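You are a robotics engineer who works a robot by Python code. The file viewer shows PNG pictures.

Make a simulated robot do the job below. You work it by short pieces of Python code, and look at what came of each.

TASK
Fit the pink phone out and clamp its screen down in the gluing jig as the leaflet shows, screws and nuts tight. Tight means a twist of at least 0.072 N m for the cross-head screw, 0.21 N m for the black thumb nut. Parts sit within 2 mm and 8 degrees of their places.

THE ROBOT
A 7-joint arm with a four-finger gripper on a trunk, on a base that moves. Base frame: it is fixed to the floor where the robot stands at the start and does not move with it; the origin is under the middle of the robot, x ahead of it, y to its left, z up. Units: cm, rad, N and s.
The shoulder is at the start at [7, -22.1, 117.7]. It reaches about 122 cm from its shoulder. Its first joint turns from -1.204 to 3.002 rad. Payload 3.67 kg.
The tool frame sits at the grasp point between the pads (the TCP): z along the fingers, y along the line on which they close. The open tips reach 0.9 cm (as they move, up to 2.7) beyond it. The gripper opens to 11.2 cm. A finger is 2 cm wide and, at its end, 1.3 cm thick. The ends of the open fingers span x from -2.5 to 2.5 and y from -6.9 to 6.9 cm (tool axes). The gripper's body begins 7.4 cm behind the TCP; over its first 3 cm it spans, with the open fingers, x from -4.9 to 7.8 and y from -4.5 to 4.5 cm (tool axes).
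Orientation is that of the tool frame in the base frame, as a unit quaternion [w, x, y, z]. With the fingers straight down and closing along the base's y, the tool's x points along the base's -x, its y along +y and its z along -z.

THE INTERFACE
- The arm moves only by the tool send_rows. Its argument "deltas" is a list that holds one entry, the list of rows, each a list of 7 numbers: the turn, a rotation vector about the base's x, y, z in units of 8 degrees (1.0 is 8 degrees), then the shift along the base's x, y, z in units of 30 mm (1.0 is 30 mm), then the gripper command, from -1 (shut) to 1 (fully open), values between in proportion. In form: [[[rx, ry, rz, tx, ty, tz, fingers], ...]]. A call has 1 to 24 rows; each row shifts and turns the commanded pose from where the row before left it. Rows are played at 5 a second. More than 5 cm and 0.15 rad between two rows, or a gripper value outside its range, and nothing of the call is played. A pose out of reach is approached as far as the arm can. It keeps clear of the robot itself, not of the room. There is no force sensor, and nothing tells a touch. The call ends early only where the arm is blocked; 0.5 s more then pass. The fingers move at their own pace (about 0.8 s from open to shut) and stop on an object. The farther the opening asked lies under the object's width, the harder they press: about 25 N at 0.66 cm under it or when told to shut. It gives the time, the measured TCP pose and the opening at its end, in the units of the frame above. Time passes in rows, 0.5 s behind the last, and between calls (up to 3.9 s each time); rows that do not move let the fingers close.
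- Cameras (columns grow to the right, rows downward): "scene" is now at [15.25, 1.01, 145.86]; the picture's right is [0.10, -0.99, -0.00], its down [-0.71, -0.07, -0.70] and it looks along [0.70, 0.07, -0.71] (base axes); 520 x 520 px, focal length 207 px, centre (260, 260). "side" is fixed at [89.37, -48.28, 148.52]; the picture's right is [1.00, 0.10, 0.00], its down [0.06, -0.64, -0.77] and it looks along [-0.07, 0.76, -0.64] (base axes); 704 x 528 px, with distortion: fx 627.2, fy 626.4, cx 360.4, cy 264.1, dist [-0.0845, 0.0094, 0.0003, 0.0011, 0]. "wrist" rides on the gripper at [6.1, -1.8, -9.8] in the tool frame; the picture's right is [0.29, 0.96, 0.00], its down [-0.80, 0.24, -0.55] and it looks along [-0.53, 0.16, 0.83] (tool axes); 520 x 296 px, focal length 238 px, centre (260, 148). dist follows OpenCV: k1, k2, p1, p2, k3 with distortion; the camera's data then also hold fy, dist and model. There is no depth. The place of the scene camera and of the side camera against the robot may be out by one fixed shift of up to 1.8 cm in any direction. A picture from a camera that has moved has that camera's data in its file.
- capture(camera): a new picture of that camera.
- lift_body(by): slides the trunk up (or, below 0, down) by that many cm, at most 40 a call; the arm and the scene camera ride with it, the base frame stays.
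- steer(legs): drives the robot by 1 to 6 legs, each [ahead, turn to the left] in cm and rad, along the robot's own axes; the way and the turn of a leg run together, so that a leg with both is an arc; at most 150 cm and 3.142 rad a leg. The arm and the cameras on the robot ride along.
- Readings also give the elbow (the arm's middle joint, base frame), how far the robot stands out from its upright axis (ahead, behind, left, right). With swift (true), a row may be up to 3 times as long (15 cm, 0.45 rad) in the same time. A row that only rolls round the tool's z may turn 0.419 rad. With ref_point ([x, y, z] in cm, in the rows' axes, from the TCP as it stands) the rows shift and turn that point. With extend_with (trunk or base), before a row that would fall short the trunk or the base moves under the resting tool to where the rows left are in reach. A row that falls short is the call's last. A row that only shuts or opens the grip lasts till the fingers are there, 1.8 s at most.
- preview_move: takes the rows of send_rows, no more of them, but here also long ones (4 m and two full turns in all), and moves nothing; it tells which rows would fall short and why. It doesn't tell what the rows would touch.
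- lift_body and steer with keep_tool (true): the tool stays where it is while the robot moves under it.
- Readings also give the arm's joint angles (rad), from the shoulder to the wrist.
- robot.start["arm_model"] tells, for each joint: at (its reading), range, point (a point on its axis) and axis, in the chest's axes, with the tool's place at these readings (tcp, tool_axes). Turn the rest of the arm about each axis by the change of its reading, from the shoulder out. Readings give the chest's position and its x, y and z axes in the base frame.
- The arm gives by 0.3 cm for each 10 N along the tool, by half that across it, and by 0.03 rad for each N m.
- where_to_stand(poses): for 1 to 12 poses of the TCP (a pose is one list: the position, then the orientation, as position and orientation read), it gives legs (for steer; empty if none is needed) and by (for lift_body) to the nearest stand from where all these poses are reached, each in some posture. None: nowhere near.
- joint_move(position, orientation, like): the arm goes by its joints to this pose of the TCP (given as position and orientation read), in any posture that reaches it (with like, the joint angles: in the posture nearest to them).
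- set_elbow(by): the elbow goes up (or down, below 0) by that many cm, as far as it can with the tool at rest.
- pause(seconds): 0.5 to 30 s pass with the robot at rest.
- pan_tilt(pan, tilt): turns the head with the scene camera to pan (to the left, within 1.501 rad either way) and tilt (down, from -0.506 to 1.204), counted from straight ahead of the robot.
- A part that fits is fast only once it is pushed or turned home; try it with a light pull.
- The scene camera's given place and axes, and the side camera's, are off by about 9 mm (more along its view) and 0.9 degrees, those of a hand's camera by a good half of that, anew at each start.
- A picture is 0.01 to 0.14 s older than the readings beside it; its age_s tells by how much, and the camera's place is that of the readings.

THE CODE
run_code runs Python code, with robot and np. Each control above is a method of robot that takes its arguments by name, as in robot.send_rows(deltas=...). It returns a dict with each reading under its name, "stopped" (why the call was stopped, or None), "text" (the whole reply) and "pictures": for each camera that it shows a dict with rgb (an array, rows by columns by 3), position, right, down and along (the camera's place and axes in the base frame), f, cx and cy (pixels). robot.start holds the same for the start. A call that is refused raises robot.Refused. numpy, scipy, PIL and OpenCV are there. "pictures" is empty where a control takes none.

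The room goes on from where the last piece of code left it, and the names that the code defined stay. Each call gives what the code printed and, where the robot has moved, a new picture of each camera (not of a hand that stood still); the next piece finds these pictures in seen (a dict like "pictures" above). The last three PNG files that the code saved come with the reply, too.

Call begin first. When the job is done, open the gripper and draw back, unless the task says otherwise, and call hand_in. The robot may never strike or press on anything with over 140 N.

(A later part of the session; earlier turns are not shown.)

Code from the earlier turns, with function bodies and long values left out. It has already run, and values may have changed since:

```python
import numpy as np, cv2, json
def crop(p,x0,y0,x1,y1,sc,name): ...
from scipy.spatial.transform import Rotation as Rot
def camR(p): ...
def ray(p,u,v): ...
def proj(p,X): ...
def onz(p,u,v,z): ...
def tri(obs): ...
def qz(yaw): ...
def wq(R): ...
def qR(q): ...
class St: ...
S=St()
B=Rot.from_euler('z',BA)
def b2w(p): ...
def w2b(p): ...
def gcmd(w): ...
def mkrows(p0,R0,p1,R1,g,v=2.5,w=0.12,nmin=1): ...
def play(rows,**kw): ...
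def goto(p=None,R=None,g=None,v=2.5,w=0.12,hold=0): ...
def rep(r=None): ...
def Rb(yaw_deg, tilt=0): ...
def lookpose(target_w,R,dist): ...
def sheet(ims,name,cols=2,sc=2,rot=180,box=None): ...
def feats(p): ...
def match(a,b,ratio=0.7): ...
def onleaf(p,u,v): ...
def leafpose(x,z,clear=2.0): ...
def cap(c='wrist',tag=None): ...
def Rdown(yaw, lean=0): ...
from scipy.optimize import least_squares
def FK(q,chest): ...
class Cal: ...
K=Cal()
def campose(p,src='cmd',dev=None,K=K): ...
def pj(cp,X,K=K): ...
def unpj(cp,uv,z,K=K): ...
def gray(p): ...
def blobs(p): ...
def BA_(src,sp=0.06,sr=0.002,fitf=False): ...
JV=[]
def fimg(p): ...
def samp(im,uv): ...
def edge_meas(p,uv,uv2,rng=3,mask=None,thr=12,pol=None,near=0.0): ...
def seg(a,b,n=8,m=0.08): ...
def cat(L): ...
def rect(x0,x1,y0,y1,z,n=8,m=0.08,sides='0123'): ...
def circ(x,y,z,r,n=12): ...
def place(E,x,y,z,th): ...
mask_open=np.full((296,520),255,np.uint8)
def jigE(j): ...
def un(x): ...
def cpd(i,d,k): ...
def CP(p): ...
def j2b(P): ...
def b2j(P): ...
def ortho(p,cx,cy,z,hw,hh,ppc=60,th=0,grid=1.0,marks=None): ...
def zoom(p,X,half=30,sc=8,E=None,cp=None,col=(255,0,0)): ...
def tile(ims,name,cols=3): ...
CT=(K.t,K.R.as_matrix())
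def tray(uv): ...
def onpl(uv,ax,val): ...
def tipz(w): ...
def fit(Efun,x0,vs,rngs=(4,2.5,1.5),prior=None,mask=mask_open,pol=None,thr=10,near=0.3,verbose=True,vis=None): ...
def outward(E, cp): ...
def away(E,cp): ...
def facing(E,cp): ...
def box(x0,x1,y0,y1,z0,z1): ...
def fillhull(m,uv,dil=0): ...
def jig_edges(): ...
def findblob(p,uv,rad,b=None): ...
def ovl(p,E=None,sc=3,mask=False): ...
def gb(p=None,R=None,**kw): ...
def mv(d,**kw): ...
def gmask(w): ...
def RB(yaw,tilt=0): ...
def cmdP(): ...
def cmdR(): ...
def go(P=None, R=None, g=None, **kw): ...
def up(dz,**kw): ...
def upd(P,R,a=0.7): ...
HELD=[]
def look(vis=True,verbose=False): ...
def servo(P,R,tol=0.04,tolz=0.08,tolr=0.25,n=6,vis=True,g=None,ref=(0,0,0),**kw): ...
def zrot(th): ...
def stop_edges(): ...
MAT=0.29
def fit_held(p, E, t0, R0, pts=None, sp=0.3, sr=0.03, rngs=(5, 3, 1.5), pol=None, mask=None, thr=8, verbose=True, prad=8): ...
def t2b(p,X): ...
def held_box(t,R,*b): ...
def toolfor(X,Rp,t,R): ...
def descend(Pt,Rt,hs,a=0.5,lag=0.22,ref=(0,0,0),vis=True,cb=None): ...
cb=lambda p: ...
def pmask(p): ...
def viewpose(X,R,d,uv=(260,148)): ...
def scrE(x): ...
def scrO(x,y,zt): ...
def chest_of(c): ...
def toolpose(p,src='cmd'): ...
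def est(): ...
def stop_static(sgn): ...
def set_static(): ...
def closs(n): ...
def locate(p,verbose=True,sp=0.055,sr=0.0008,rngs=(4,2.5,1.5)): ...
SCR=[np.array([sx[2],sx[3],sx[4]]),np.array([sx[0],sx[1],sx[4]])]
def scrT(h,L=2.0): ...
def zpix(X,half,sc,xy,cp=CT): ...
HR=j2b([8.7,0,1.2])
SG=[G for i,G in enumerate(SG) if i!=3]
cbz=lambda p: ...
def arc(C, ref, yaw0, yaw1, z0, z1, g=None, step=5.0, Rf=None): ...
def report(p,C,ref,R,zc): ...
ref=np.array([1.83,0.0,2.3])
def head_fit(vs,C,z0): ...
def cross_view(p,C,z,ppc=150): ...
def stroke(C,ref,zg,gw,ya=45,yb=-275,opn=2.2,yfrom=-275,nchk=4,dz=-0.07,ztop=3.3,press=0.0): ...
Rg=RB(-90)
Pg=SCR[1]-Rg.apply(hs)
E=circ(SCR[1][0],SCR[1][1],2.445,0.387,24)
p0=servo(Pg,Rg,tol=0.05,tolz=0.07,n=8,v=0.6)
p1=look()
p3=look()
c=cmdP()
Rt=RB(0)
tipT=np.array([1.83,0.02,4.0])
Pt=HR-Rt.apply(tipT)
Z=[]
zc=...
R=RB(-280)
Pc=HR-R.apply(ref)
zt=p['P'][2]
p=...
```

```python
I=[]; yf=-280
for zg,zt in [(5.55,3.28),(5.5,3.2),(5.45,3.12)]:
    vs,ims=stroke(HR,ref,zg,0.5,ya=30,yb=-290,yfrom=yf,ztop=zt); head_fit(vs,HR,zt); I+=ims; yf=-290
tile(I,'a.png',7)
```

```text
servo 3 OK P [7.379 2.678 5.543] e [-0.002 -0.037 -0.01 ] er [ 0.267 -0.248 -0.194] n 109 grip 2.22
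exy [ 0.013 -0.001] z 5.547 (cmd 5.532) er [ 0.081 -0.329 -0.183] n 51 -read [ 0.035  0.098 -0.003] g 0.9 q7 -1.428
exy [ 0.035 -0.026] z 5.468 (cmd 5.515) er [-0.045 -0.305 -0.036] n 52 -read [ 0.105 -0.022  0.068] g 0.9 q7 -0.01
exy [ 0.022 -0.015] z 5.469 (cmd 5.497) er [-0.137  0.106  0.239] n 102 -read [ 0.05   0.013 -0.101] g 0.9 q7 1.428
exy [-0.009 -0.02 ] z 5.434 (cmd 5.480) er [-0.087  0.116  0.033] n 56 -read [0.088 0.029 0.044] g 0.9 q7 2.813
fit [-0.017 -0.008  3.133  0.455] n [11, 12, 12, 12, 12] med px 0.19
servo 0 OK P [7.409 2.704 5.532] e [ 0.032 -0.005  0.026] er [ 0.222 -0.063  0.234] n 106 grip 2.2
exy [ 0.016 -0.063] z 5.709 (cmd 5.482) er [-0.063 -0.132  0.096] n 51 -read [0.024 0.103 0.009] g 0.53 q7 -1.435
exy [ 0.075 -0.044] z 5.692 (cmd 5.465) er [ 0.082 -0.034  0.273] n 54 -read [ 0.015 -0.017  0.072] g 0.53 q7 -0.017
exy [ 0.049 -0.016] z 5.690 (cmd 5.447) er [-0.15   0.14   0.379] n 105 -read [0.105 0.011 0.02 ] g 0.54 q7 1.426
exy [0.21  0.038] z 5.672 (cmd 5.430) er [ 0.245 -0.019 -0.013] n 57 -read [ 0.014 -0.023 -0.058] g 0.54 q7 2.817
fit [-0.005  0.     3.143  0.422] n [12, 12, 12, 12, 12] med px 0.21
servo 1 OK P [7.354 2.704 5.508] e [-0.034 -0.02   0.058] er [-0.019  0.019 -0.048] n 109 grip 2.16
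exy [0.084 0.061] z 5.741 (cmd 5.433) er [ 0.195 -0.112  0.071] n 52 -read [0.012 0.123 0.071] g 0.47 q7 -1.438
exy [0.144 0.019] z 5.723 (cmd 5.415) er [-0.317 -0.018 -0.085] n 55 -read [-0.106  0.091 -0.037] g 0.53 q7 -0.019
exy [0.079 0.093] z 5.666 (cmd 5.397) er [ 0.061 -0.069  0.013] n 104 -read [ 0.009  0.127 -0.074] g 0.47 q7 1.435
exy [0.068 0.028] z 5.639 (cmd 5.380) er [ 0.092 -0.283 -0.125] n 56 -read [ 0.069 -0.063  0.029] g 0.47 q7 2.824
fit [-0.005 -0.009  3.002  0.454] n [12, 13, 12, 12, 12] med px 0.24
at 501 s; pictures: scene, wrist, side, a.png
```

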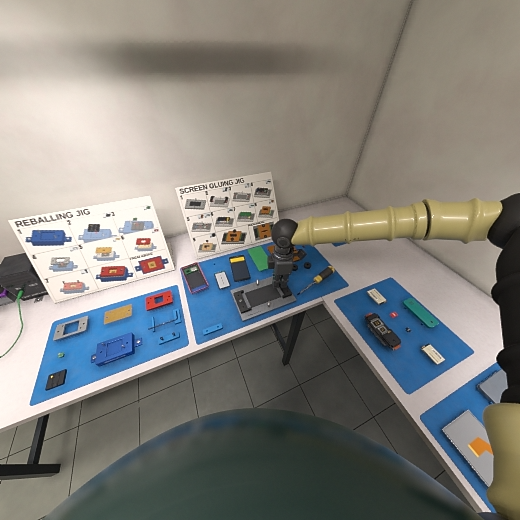

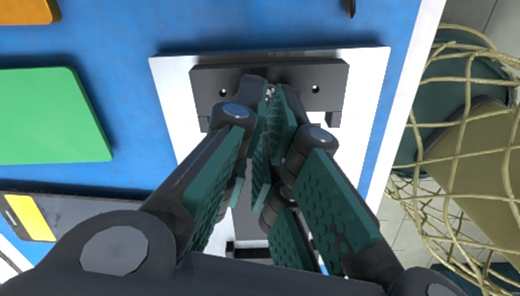

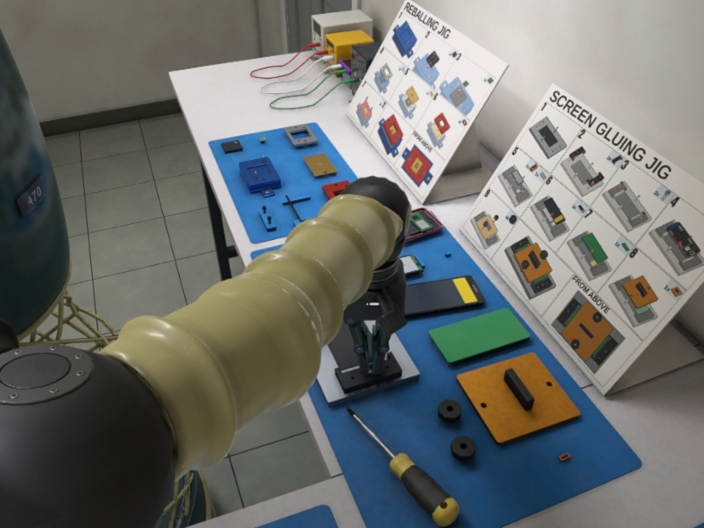

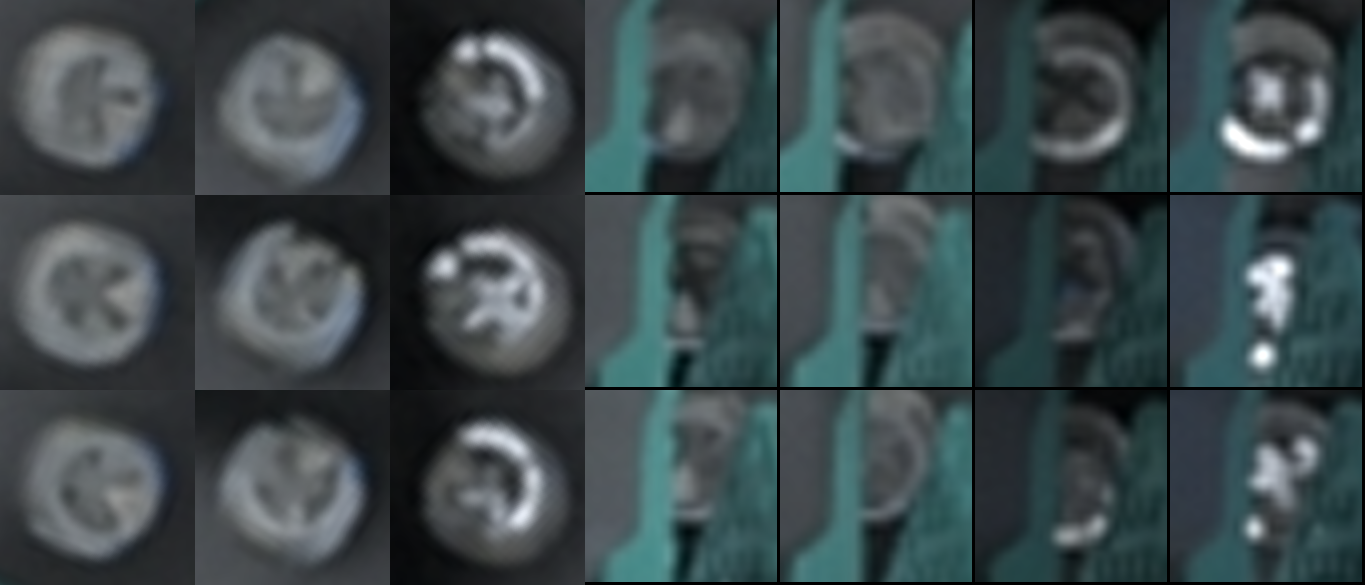

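```python
def stroke(C,ref,zg,gw,ya=45,yb=-275,opn=2.2,yfrom=-275,nchk=4,dz=-0.05,ztop=3.3,wmin=0.83):
    go(g=opn,hold=2); vs=[]; HELD[:]=[]
    ys=np.linspace(yfrom,ya,5); zr=zg+0.35
    for a,b in zip(ys[:-1],ys[1:]):
        arc(C,ref,a,b,zr,zr,step=8); p=look(); vs.append(p)
    R=RB(ya); P=C-R.apply(ref); P[2]=zg
    p=servo(P,R,tol=0.05,tolz=0.045,tolr=0.4,n=7,ref=ref); vs.append(p)
    go(g=gw,hold=3); ims=[cross_view(v,C,ztop) for v in vs[0:4]]
    if S.last['grip_width']<wmin: print('BAD GRIP',S.last['grip_width']); return vs,ims,ya
    ys=np.linspace(ya,yb,nchk+1); zs=np.linspace(zg,zg+dz,nchk+1)
    for i in range(nchk):
        arc(C,ref,ys[i],ys[i+1],zs[i],zs[i+1],step=6); p=look(); report(p,C,ref,RB(ys[i+1]),zs[i+1]); ims.append(zoom(p,[1.8,0,2.4],12,8,None,CT))
        if p['grip']<wmin: print('SLIPPED OFF'); return vs,ims,ys[i+1]
    return vs,ims,yb
vs,ims,yf=stroke(HR,ref,5.35,0.5,ya=30,yb=-290,yfrom=yf,ztop=3.15,nchk=8); head_fit(vs,HR,3.15)
tile(ims,'a.png',6)
```

```text
servo 2 OK P [7.415 2.719 5.36 ] e [ 0.024 -0.009  0.012] er [-0.111  0.072 -0.097] n 103 grip 2.2
exy [-0.001 -0.014] z 5.285 (cmd 5.344) er [-0.053 -0.062 -0.041] n 78 -read [0.032 0.101 0.005] g 0.92 q7 -2.119
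exy [-0.001  0.024] z 5.309 (cmd 5.337) er [-0.322 -0.403  0.21 ] n 48 -read [-0.057  0.082  0.059] g 0.92 q7 -1.436
exy [0.012 0.014] z 5.323 (cmd 5.331) er [-0.156 -0.271  0.515] n 53 -read [0.003 0.083 0.043] g 0.92 q7 -0.74
exy [0.012 0.01 ] z 5.347 (cmd 5.325) er [-0.526 -0.266  0.296] n 52 -read [ 0.063 -0.011 -0.013] g 0.92 q7 -0.021
exy [ 0.029 -0.018] z 5.278 (cmd 5.319) er [-0.535 -0.008  0.245] n 51 -read [-0.026 -0.001 -0.062] g 0.92 q7 0.705
exy [0.035 0.012] z 5.324 (cmd 5.312) er [-0.224  0.121  0.003] n 100 -read [0.004 0.076 0.024] g 0.92 q7 1.429
exy [ 0.033 -0.   ] z 5.324 (cmd 5.306) er [-0.393  0.021 -0.119] n 73 -read [0.015 0.099 0.014] g 0.92 q7 2.133
exy [ 0.025 -0.036] z 5.325 (cmd 5.300) er [-0.126  0.33   0.263] n 54 -read [ 0.043 -0.005  0.055] g 0.92 q7 2.806
fit [-0.001  0.003  3.082  0.412] n [12, 12, 12, 12, 12] med px 0.20
at 530 s; pictures: scene, wrist, side, a.png
```

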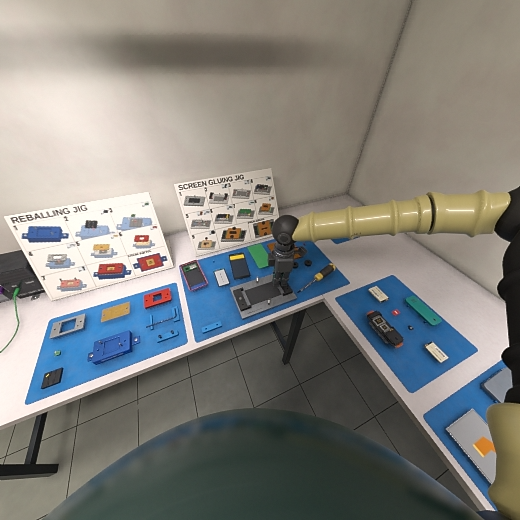

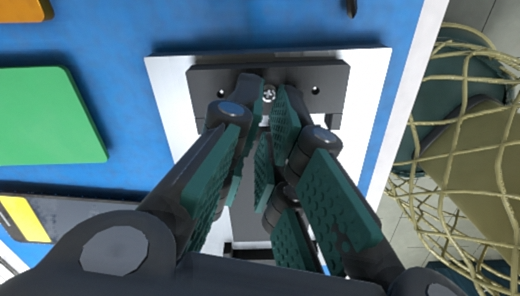

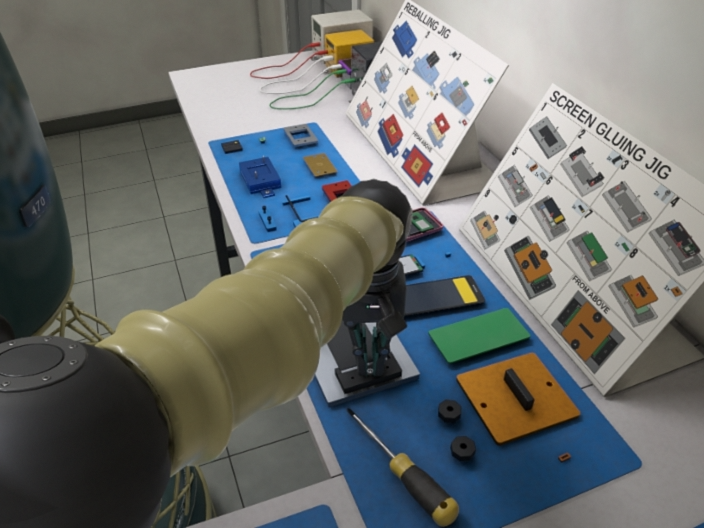

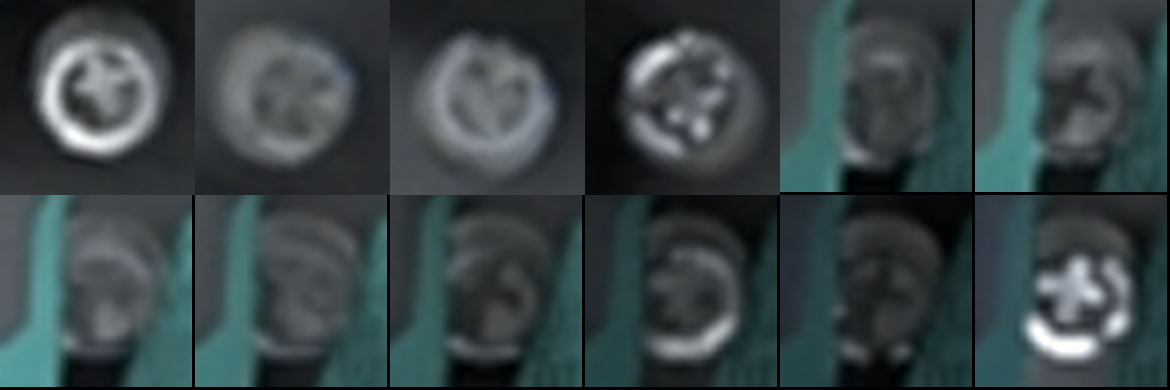

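```python
vs,ims,yf=stroke(HR,ref,5.32,0.5,ya=30,yb=-290,yfrom=yf,ztop=3.03,nchk=8,dz=-0.02); head_fit(vs,HR,3.03)
go(g=2.2,hold=2); vs=[]; y=yf
for b in (-290,-265,-210,-130):
    if b!=y: arc(HR,ref,y,b,5.8,5.8,step=8)
    else: up(0.4)
    y=b; vs.append(look())
head_fit(vs,HR,3.0)
tile(ims+[cross_view(v,HR,3.0) for v in vs],'a.png',4)
```

```text
servo 6 no P [7.444 2.728 5.313] e [ 0.057  0.012 -0.012] er [0.095 0.119 0.125] n 105 grip 2.26
exy [-0.008  0.001] z 5.211 (cmd 5.318) er [ 0.038 -0.082 -0.071] n 76 -read [-0.011  0.064  0.001] g 0.93 q7 -2.119
exy [0.013 0.008] z 5.259 (cmd 5.315) er [-0.282 -0.36  -0.258] n 48 -read [-0.002  0.004 -0.011] g 0.93 q7 -1.428
exy [0.026 0.013] z 5.262 (cmd 5.312) er [-0.396 -0.253  0.118] n 52 -read [-0.101  0.174 -0.018] g 0.93 q7 -0.731
exy [ 0.036 -0.025] z 5.239 (cmd 5.310) er [-0.21  -0.301  0.175] n 52 -read [0.096 0.224 0.059] g 0.93 q7 -0.01
exy [ 0.029 -0.036] z 5.204 (cmd 5.308) er [-0.62   0.004  0.182] n 52 -read [ 0.062 -0.062  0.044] g 0.88 q7 0.71
exy [-0.012 -0.043] z 5.229 (cmd 5.305) er [-0.32   0.018  0.139] n 97 -read [ 0.137  0.109 -0.051] g 0.88 q7 1.436
exy [-0.053  0.004] z 5.249 (cmd 5.303) er [-0.104  0.428 -0.081] n 72 -read [ 0.017  0.076 -0.011] g 0.88 q7 2.136
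exy [ 0.007 -0.019] z 5.265 (cmd 5.300) er [-0.104  0.388 -0.011] n 55 -read [ 0.013 -0.016 -0.025] g 0.88 q7 2.817
fit [ 0.005 -0.001  3.005  0.408] n [12, 11, 12, 11, 11] med px 0.23
fit [-0.004 -0.002  3.007  0.391] n [12, 12, 12, 12] med px 0.12
at 567 s; pictures: scene, wrist, side, a.png
```

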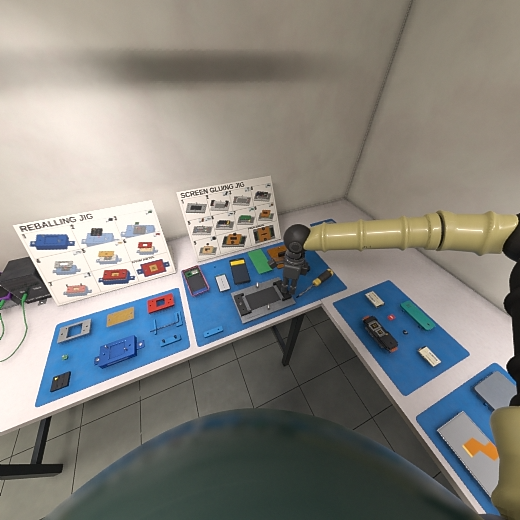

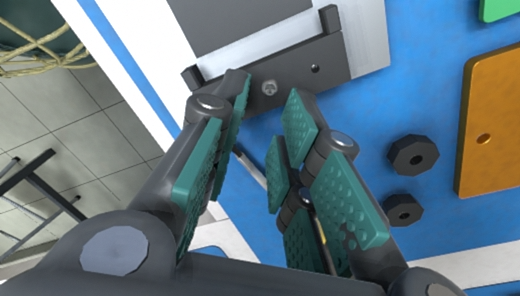

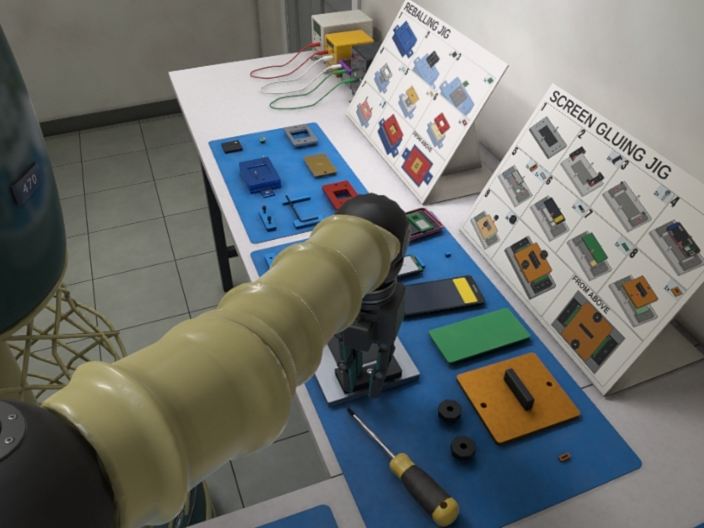

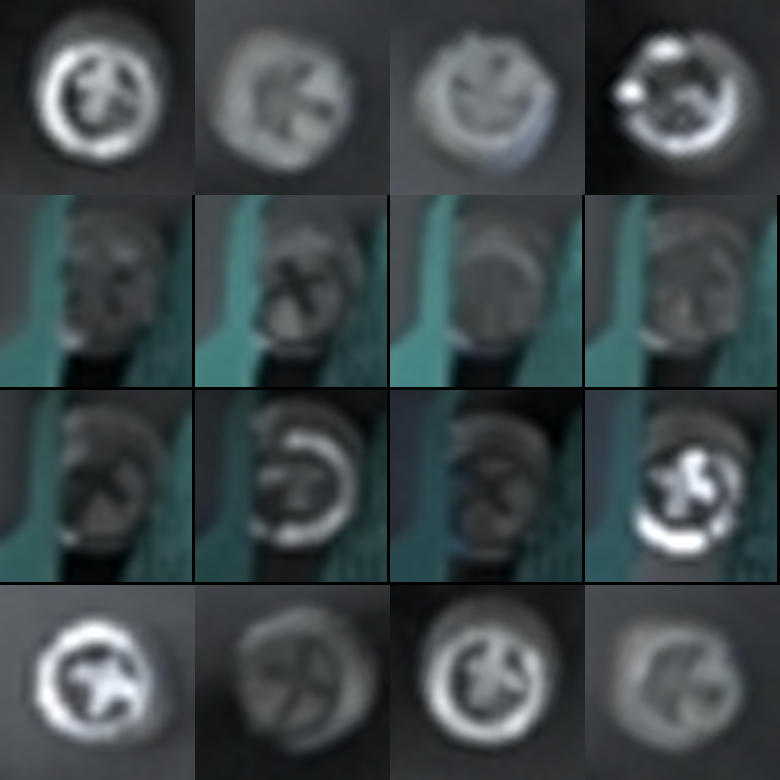

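```python
c=cmdP(); go([c[0],c[1],11],g=11.2)
DV=[]
for T,yaw,tilt,d in [((22,-2,1.5),-90,-25,25),((14,-4,0.8),-180,-10,16),((27,0,1.5),-180,0,20),((22,-2,1.5),-180,-20,27),((14,-4,0.8),-270,5,17),((22,-2,1.5),-260,-20,25),((22,-2,1.5),0,-10,25),((14,-4,0.8),0,10,17)]:
    R=RB(yaw,tilt); P=viewpose(T,R,d,(255,125)); P[2]=max(P[2],6.5)
    if abs(yaw)<1 and DV and len(DV)==6: go([P[0],P[1],13],RB(-130))
    go([P[0],P[1],max(P[2],11)],R); go(P,R,hold=2); DV.append(look()); print(P,len(DV[-1]['used'])); up(3)
sheet(DV,'a.png',cols=3,sc=1.9,rot=0,box=(90,0,430,270))
```

```text
[22.37  -3.224 14.737] 27
[13.873 -3.586  6.5  ] 37
[26.385  2.984  9.243] 4
[20.533 -0.962 16.688] 31
[16.056 -3.751  6.5  ] 57
[22.561 -0.659 14.719] 24
[23.224 -5.069 14.382] 48
[14.249 -6.479  6.5  ] 76
at 603 s; pictures: scene, wrist, side, a.png
```

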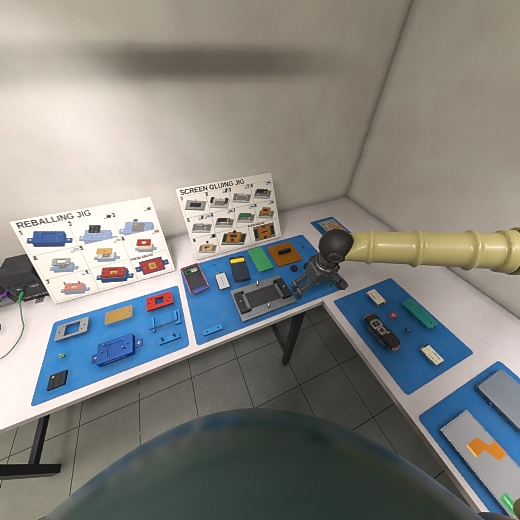

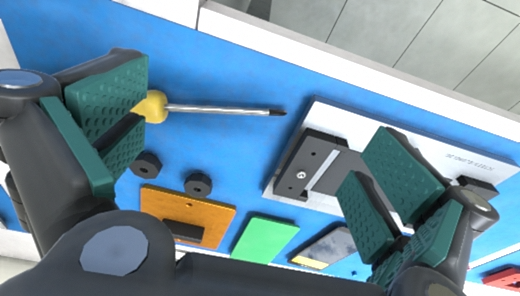

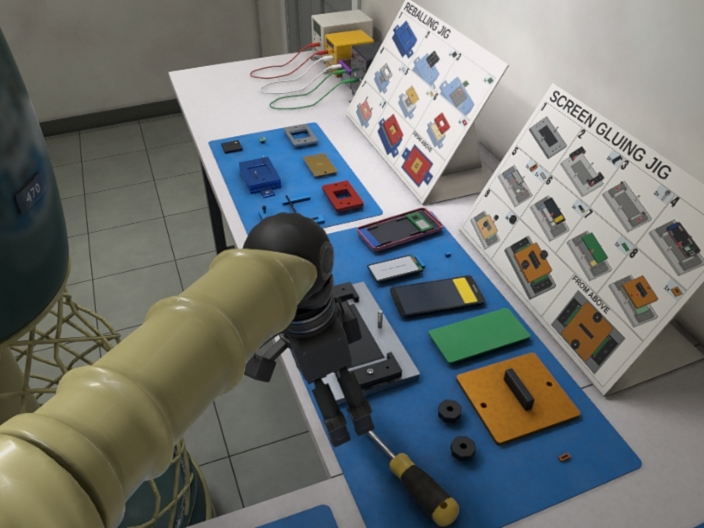

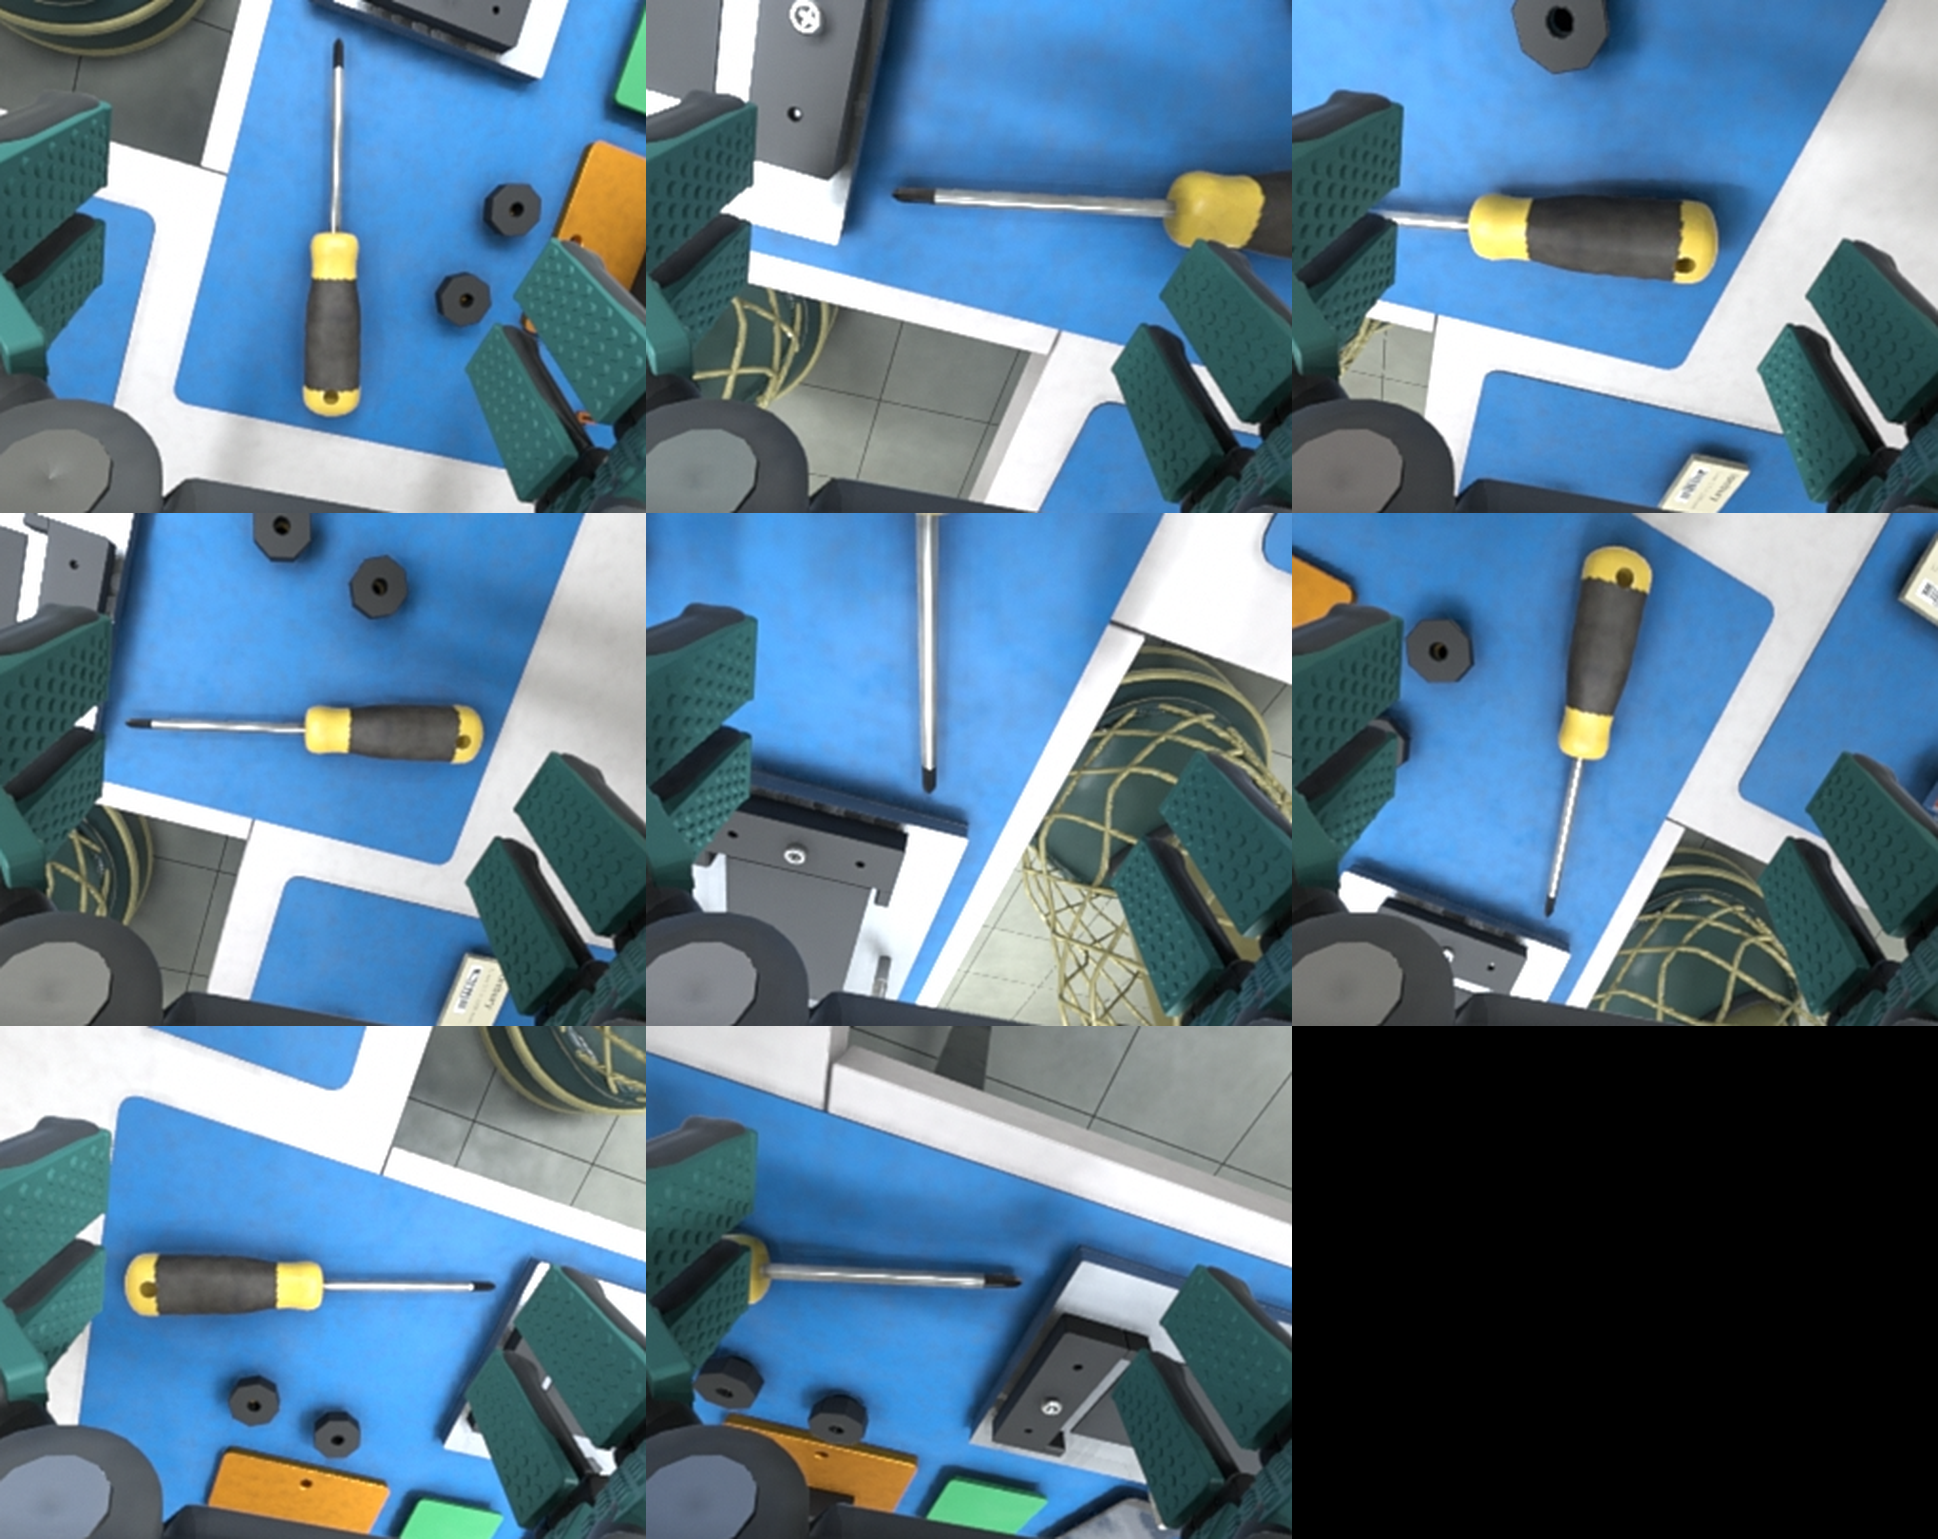

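```python
def trib(obs):
    A=np.zeros((3,3));b=np.zeros(3)
    for p,uv in obs:
        o,M=CP(p); d=M@np.r_[(np.array(uv)-K.c)/K.f,1]; d/=np.linalg.norm(d); Mm=np.eye(3)-np.outer(d,d); A+=Mm; b+=Mm@o
    X=np.linalg.solve(A,b); return X,[np.round(pj(CP(p),X)-uv,1).tolist() for p,uv in obs]
def sp_(k,x,y): return (DV[k],np.array([90+(x-646*(k%3)+.5)/1.9-.5,(y-513*(k//3)+.5)/1.9-.5]))
tipD,e=trib([sp_(0,338,37),sp_(1,892,195),sp_(3,126,722),sp_(4,930,794),sp_(5,1548,917),sp_(6,496,1286),sp_(7,1022,1282)]); print(tipD,e)
butt,e=trib([sp_(2,1718,242),sp_(3,483,735),sp_(6,125,1284),sp_(0,331,417)]); print(butt,e)
def sil(A,Bp,ss,rs,cam):
    # silhouette of a body of revolution about A->B
    a=(Bp-A)/np.linalg.norm(Bp-A); C=A+np.outer(ss,a); v=cam-C; v-=np.outer(v@a,a); dist=np.linalg.norm(v,axis=1); v/=dist[:,None]; n=np.cross(a,v)
    rs=np.array(rs); k_=(rs/dist); 
    return np.vstack([C+rs[:,None]*(sg*n*np.sqrt(1-k_**2)[:,None]+v*k_[:,None]) for sg in (1,-1)]),np.vstack([np.tile(a*sg,(len(ss),1)) for sg in (1,-1)])
SS=np.r_[np.linspace(1.5,9.3,12),10.8,11.5,12.2,13,14,15,16,17,18,19]
def fitdrv(x0,vs):
    x=np.array(x0,float)
    for rng in (4,2.5,1.5):
        def EE(x,cam): return sil(np.array([tipD[0],x[0],x[1]]),np.array([butt[0],x[2],x[3]]),SS,np.r_[np.full(12,x[4]),x[5:]],cam)
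        M=[]
        for p in vs:
            cp=CP(p); E=EE(x,cp[0]); m,n,ok=edge_meas(p,pj(cp,E[0]),pj(cp,E[0]+.01*E[1]),rng,mask_open,near=0.3); M.append((cp,m,n,ok))
        o=least_squares(lambda x:np.concatenate([((pj(cp,EE(x,cp[0])[0])-m)*n).sum(1)[ok]/0.3 for cp,m,n,ok in M]+[(x-x0)/0.5]),x,loss='cauchy'); x=o.x
    print(x,np.median(np.abs(o.fun))*.3); return x
dx=fitdrv(np.r_[tipD[1:],butt[1:],0.28,1.25,1.2,1.2,1.35,1.45,1.5,1.5,1.5,1.5,1.5],DV)
DA=np.array([tipD[0],dx[0],dx[1]]); DB=np.array([butt[0],dx[2],dx[3]]); dax=(DA-DB)/np.linalg.norm(DA-DB); print(DA,DB,np.linalg.norm(DA-DB),dax,np.degrees(np.arctan2(dax[1],dax[0])),np.degrees(np.arcsin(dax[2])))
def bright(im,g=0.55): return (255*(im/255.)**g).astype(np.uint8)
tile([bright(zoom(p,DA-0.6*dax,16,12,[DA])) for p in [DV[1],DV[4],DV[7],DV[0],DV[6],JV[0],JV[10],JV[1]]],'a.png',4)
```

```text
[11.507 -3.499  0.899] [[-0.0, 0.4], [-0.3, -0.1], [-0.8, 1.0], [-0.4, -0.5], [-0.3, -0.2], [-0.4, 0.1], [0.1, 0.3]]
[31.514  1.652  2.136] [[1.4, 0.5], [-0.5, 0.3], [-0.7, 0.3], [0.2, -1.3]]
[-3.486  0.973  1.625  2.096  0.121  1.284  1.284  1.228  1.298  1.475  1.575  1.571  1.602  1.598  1.674] 0.2086366265635853
[11.507 -3.486  0.973] [31.514  1.625  2.096] 20.680545325627367 [-0.967 -0.247 -0.054] -165.67006449586438 -3.1141518773679127
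at 603 s; pictures: a.png
```

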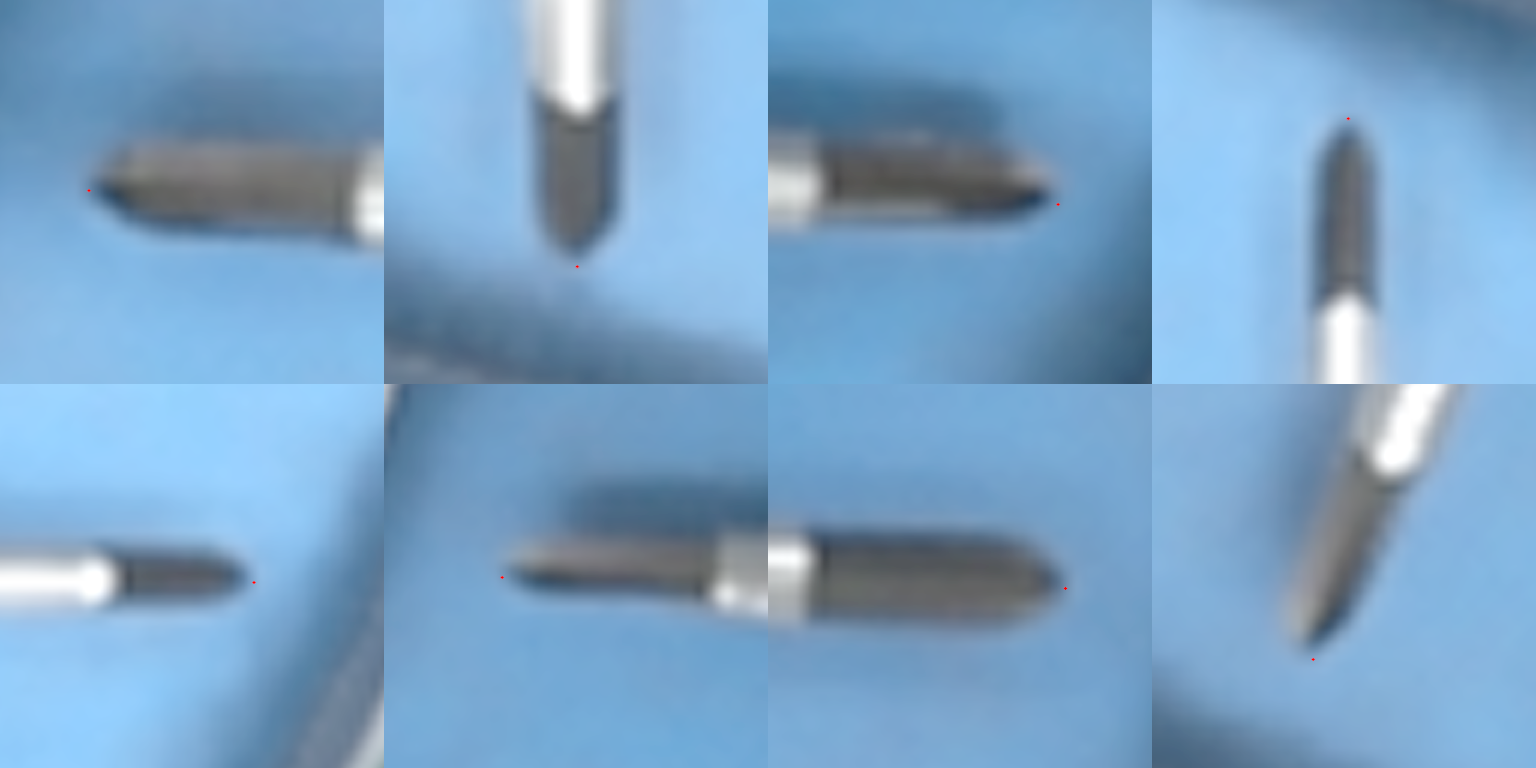

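```python
DA=np.array([11.57,-3.475,0.93]); DB=np.array([31.5,1.63,2.1]); dax=(DA-DB)/np.linalg.norm(DA-DB)
hd=np.r_[dax[:2],0]; hd/=np.linalg.norm(hd)
def drvgrasp(pitch,s_tip=14.6,clear=0.2):
    a=np.radians(pitch); z=hd*np.cos(a)+[0,0,-np.sin(a)]; x=hd*np.sin(a)+[0,0,np.cos(a)]; R=Rot.from_matrix(np.c_[x,np.cross(z,x),z])
    Q=DA-dax*s_tip; h0=MAT+clear+2.5*np.cos(a)+2.65*np.sin(a)
    xq=(Q[2]-h0+2.6*np.sin(a))/np.cos(a); P=Q-R.apply([xq,0,2.6]); return P,R,xq
def preview(poses):
    rows=[]; p0,R0=S.p,S.R
    for P,R in poses:
        p1,R1=b2w(np.array(P)-S.off),B*S.roff.inv()*R; rows+=mkrows(p0,R0,p1,R1,S.g,v=100,w=1.5); p0,R0=p1,R1
    r=robot.preview_move(deltas=[[[float(x) for x in row] for row in rows]]); print(r['text'][:900]); return r
print(S.last['text'])
for pitch in (22,28):
    Pd,Rd,xq=drvgrasp(pitch); print(pitch,Pd,xq,'wrist',Pd+Rd.apply([0,0,-22.2]))
    r=preview([([22,-3,15],RB(-75)),([28,0,12],RB(-75,35)),(Pd+[0,0,7],Rd),(Pd,Rd)])
print(r.keys(), np.degrees((Rd*RB(-75.67,-62).inv()).as_rotvec()), np.degrees((Rd*RB(104.33,62).inv()).as_rotvec()),np.degrees((Rd*RB(-75.67,62).inv()).as_rotvec()))
```

```text
clock: 603.0
position: [82.84, 0.39, 89.14]
orientation: [0.087, -0.24, 0.967, 0.016]
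grip_width: 11.18
joint angles: [1.728, 0.859, 1.236, 2.225, 1.374, 1.232, -2.258]
elbow: [64.23, -45.72, 122.17]
joints allow a turn about the tool's z of: [5.236, -0.698]
trunk travel left (down, up): [-62.5, 21.5]
robot x, y, heading: [22.52, 14.76, -0.027]
stands out: [66.1, 28.0, 30.0, 68.1]
chest position: [22.76, 14.75, 117.66]
chest axes: [[0.9996, -0.0284, -0.0001], [0.0284, 0.9996, 0.0002], [0.0001, -0.0002, 1.0]]
head pan, tilt: [0.101, 0.791]
22 [27.608  0.633  3.801] -1.1515893436441675 wrist [47.548  5.741 12.117]
every row is in reach
28 [27.419  0.585  3.941] -1.089405134003881 wrist [46.407  5.448 14.364]
every row is in reach
dict_keys(['stopped', 'text', 'every row is in reach', 'pictures']) [0.    0.    0.037] [-153.958  -39.383  -84.497] [-30.73  120.132   0.021]
at 603 s; pictures: scene, wrist, side
```

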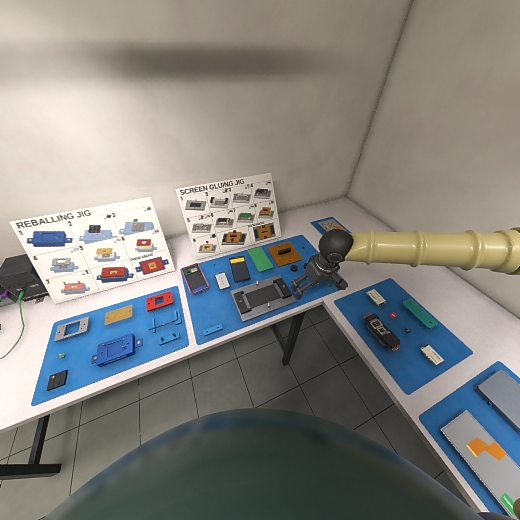

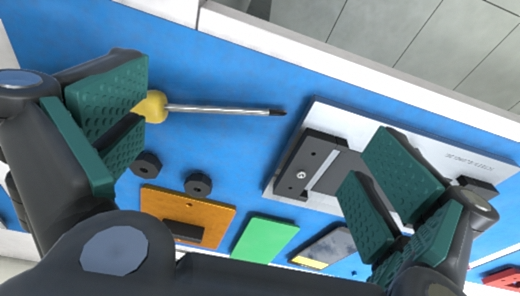

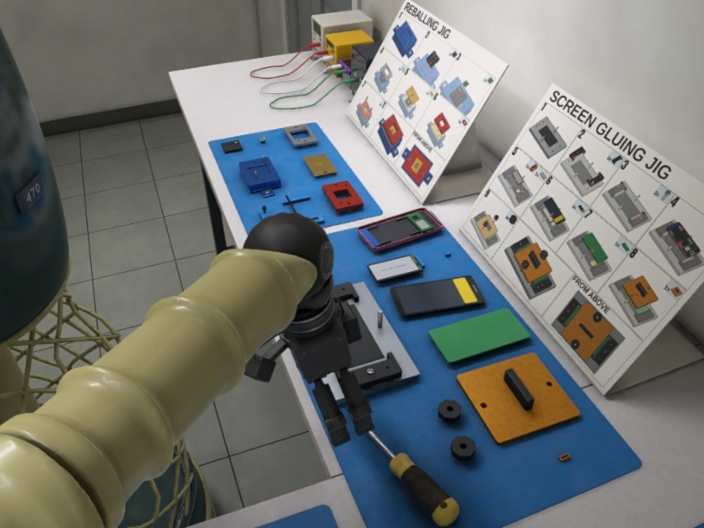

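```python
Pd,Rd,xq=drvgrasp(23)
r=preview([([24,-1,14],RB(-75)),([27,0.5,14],RB(-75,-40)),(Pd+[0,0,8],Rd),(Pd,Rd)])
go([24,-1,14],RB(-75),g=5.0); print(S.last['elbow'],S.last['joint angles'])
go([27,0.5,14],RB(-75,-40)); print(S.last['elbow'],S.last['joint angles'])
go(Pd+[0,0,8],Rd,hold=1); print(S.last['text'])
p=look(verbose=True)
def drvE(cam,A=None,Bp=None):
    return sil(DA if A is None else A,DB if Bp is None else Bp,np.r_[0,SS],np.r_[0,np.full(12,0.27),1.28,1.28,1.23,1.3,1.47,1.57,1.58,1.6,1.6,1.6],cam)
tile([ovl(p,np.vstack([p['used'],drvE(CP(p)[0])[0]]),3,True)],'a.png',1)
```

```text
every row is in reach
[65.02, -44.62, 124.04] [1.773, 0.831, 1.281, 1.925, 1.649, 1.403, -1.274]
[64.62, -45.42, 117.2] [1.555, 0.859, 1.45, 1.566, 2.255, 1.489, -1.709]
clock: 608.9
position: [95.33, -8.48, 91.59]
orientation: [-0.495, 0.34, 0.762, 0.241]
grip_width: 5.04
joint angles: [1.382, 0.81, 1.52, 1.34, 2.618, 1.655, -1.871]
elbow: [65.64, -43.8, 110.84]
joints allow a turn about the tool's z of: [5.061, -1.222]
trunk travel left (down, up): [-63.0, 21.0]
robot x, y, heading: [22.52, 14.76, -0.027]
stands out: [92.5, 28.0, 30.0, 65.6]
chest position: [22.8, 14.66, 118.14]
chest axes: [[0.9996, -0.0284, -0.0003], [0.0284, 0.9996, 0.0006], [0.0003, -0.0006, 1.0]]
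head pan, tilt: [0.101, 0.791]
loc [27.764  0.63  11.672] n 134 med 0.14 -cmd [0.595 0.077 0.658] [1.923 0.157 1.101] -read [-0.104  0.061  0.082] [-0.061 -0.056  0.153]
at 609 s; pictures: scene, wrist, side, a.png
```

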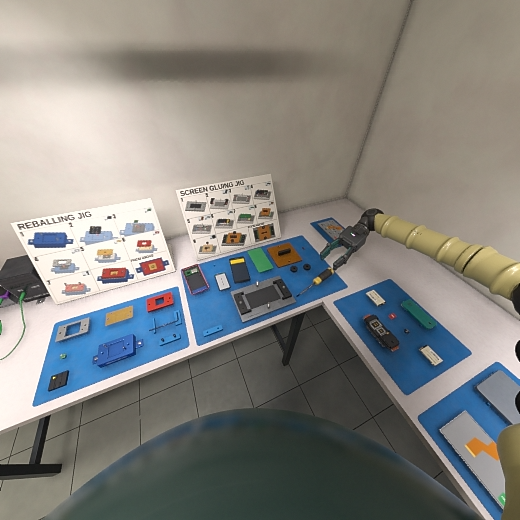

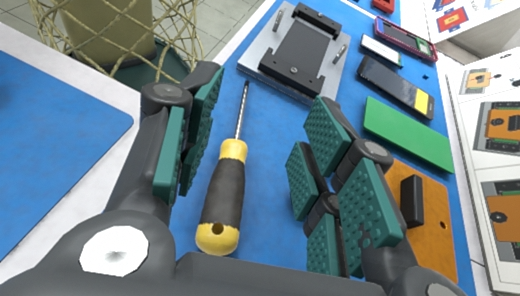

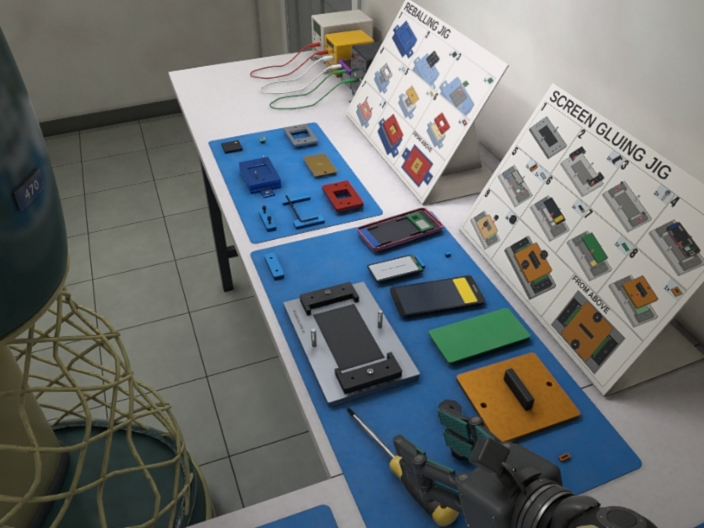

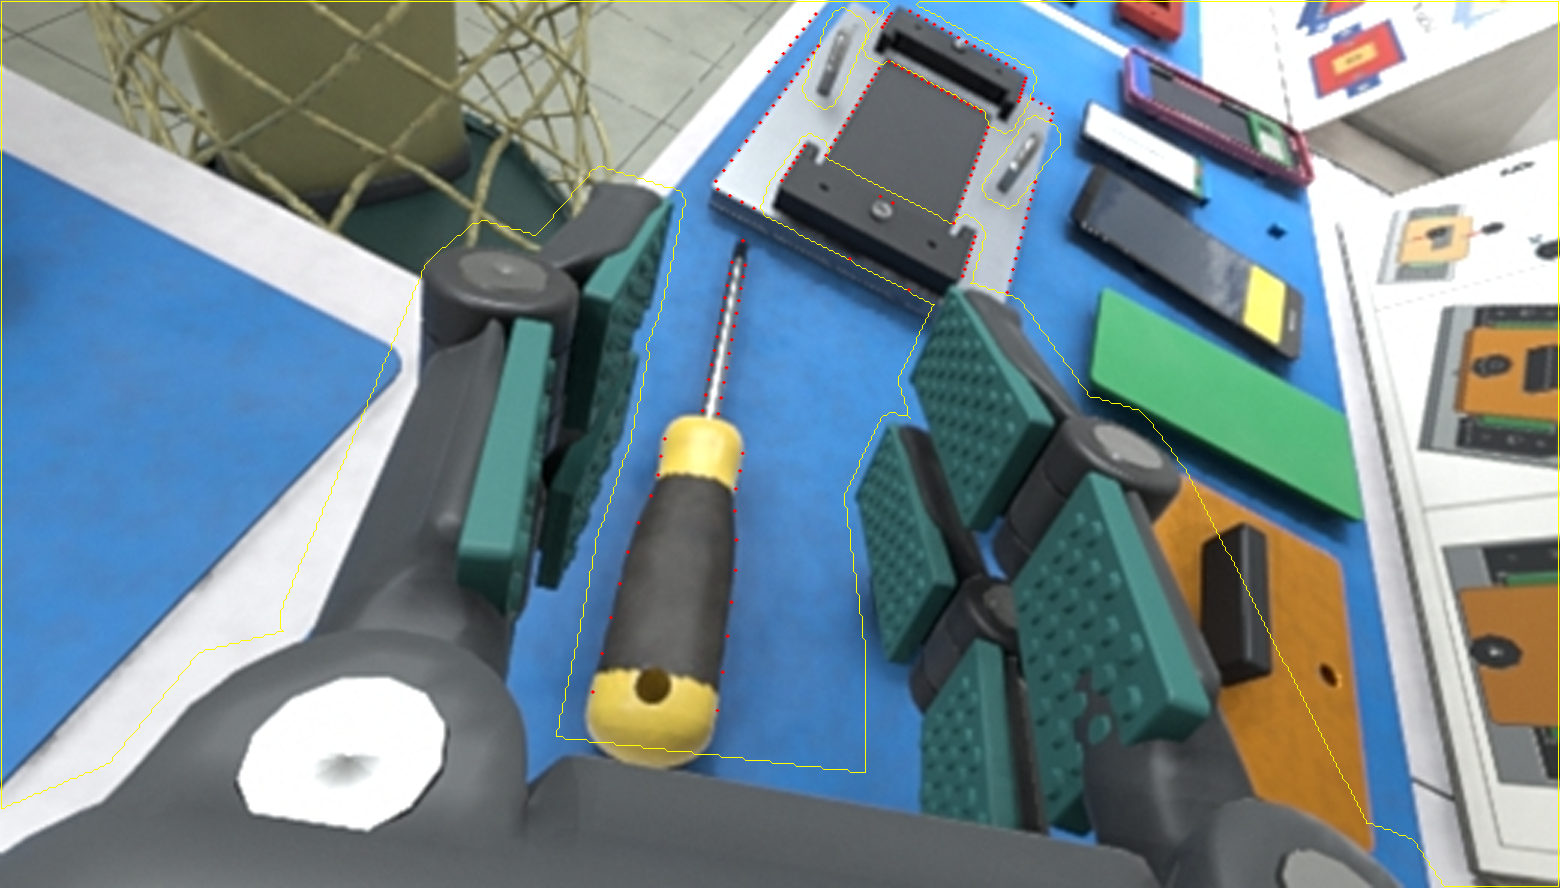

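```python
print(S.off,np.degrees(S.roff.as_rotvec()))
p=servo(Pd+[0,0,3.5],Rd,tol=0.12,tolz=0.12,tolr=0.4,v=1.2); print(S.last['elbow'],S.last['joint angles'])
p=servo(Pd+[0,0,0.8],Rd,tol=0.1,tolz=0.1,tolr=0.4,v=0.8); print(S.last['elbow'],S.last['joint angles'])
print(S.off,np.degrees(S.roff.as_rotvec()))
tile([ovl(p,np.vstack([p['used'],drvE(CP(p)[0])[0]]),3,True)],'a.png',1)
```

```text
[0.408 0.072 0.813] [ 0.23  -0.007  1.971]
servo 1 OK P [27.643  0.644  7.289] e [ 0.066  0.019 -0.038] er [ 0.099 -0.04  -0.114] n 88 grip 5.04
[66.53, -42.61, 109.13] [1.344, 0.78, 1.497, 1.295, 2.599, 1.662, -1.906]
servo 3 OK P [27.548  0.533  4.657] e [-0.029 -0.092  0.031] er [-0.06   0.129  0.179] n 60 grip 5.04
[66.76, -42.1, 107.76] [1.316, 0.763, 1.489, 1.265, 2.587, 1.662, -1.939]
[0.5   0.183 0.667] [1.836 0.166 0.892]
at 614 s; pictures: scene, wrist, side, a.png
```

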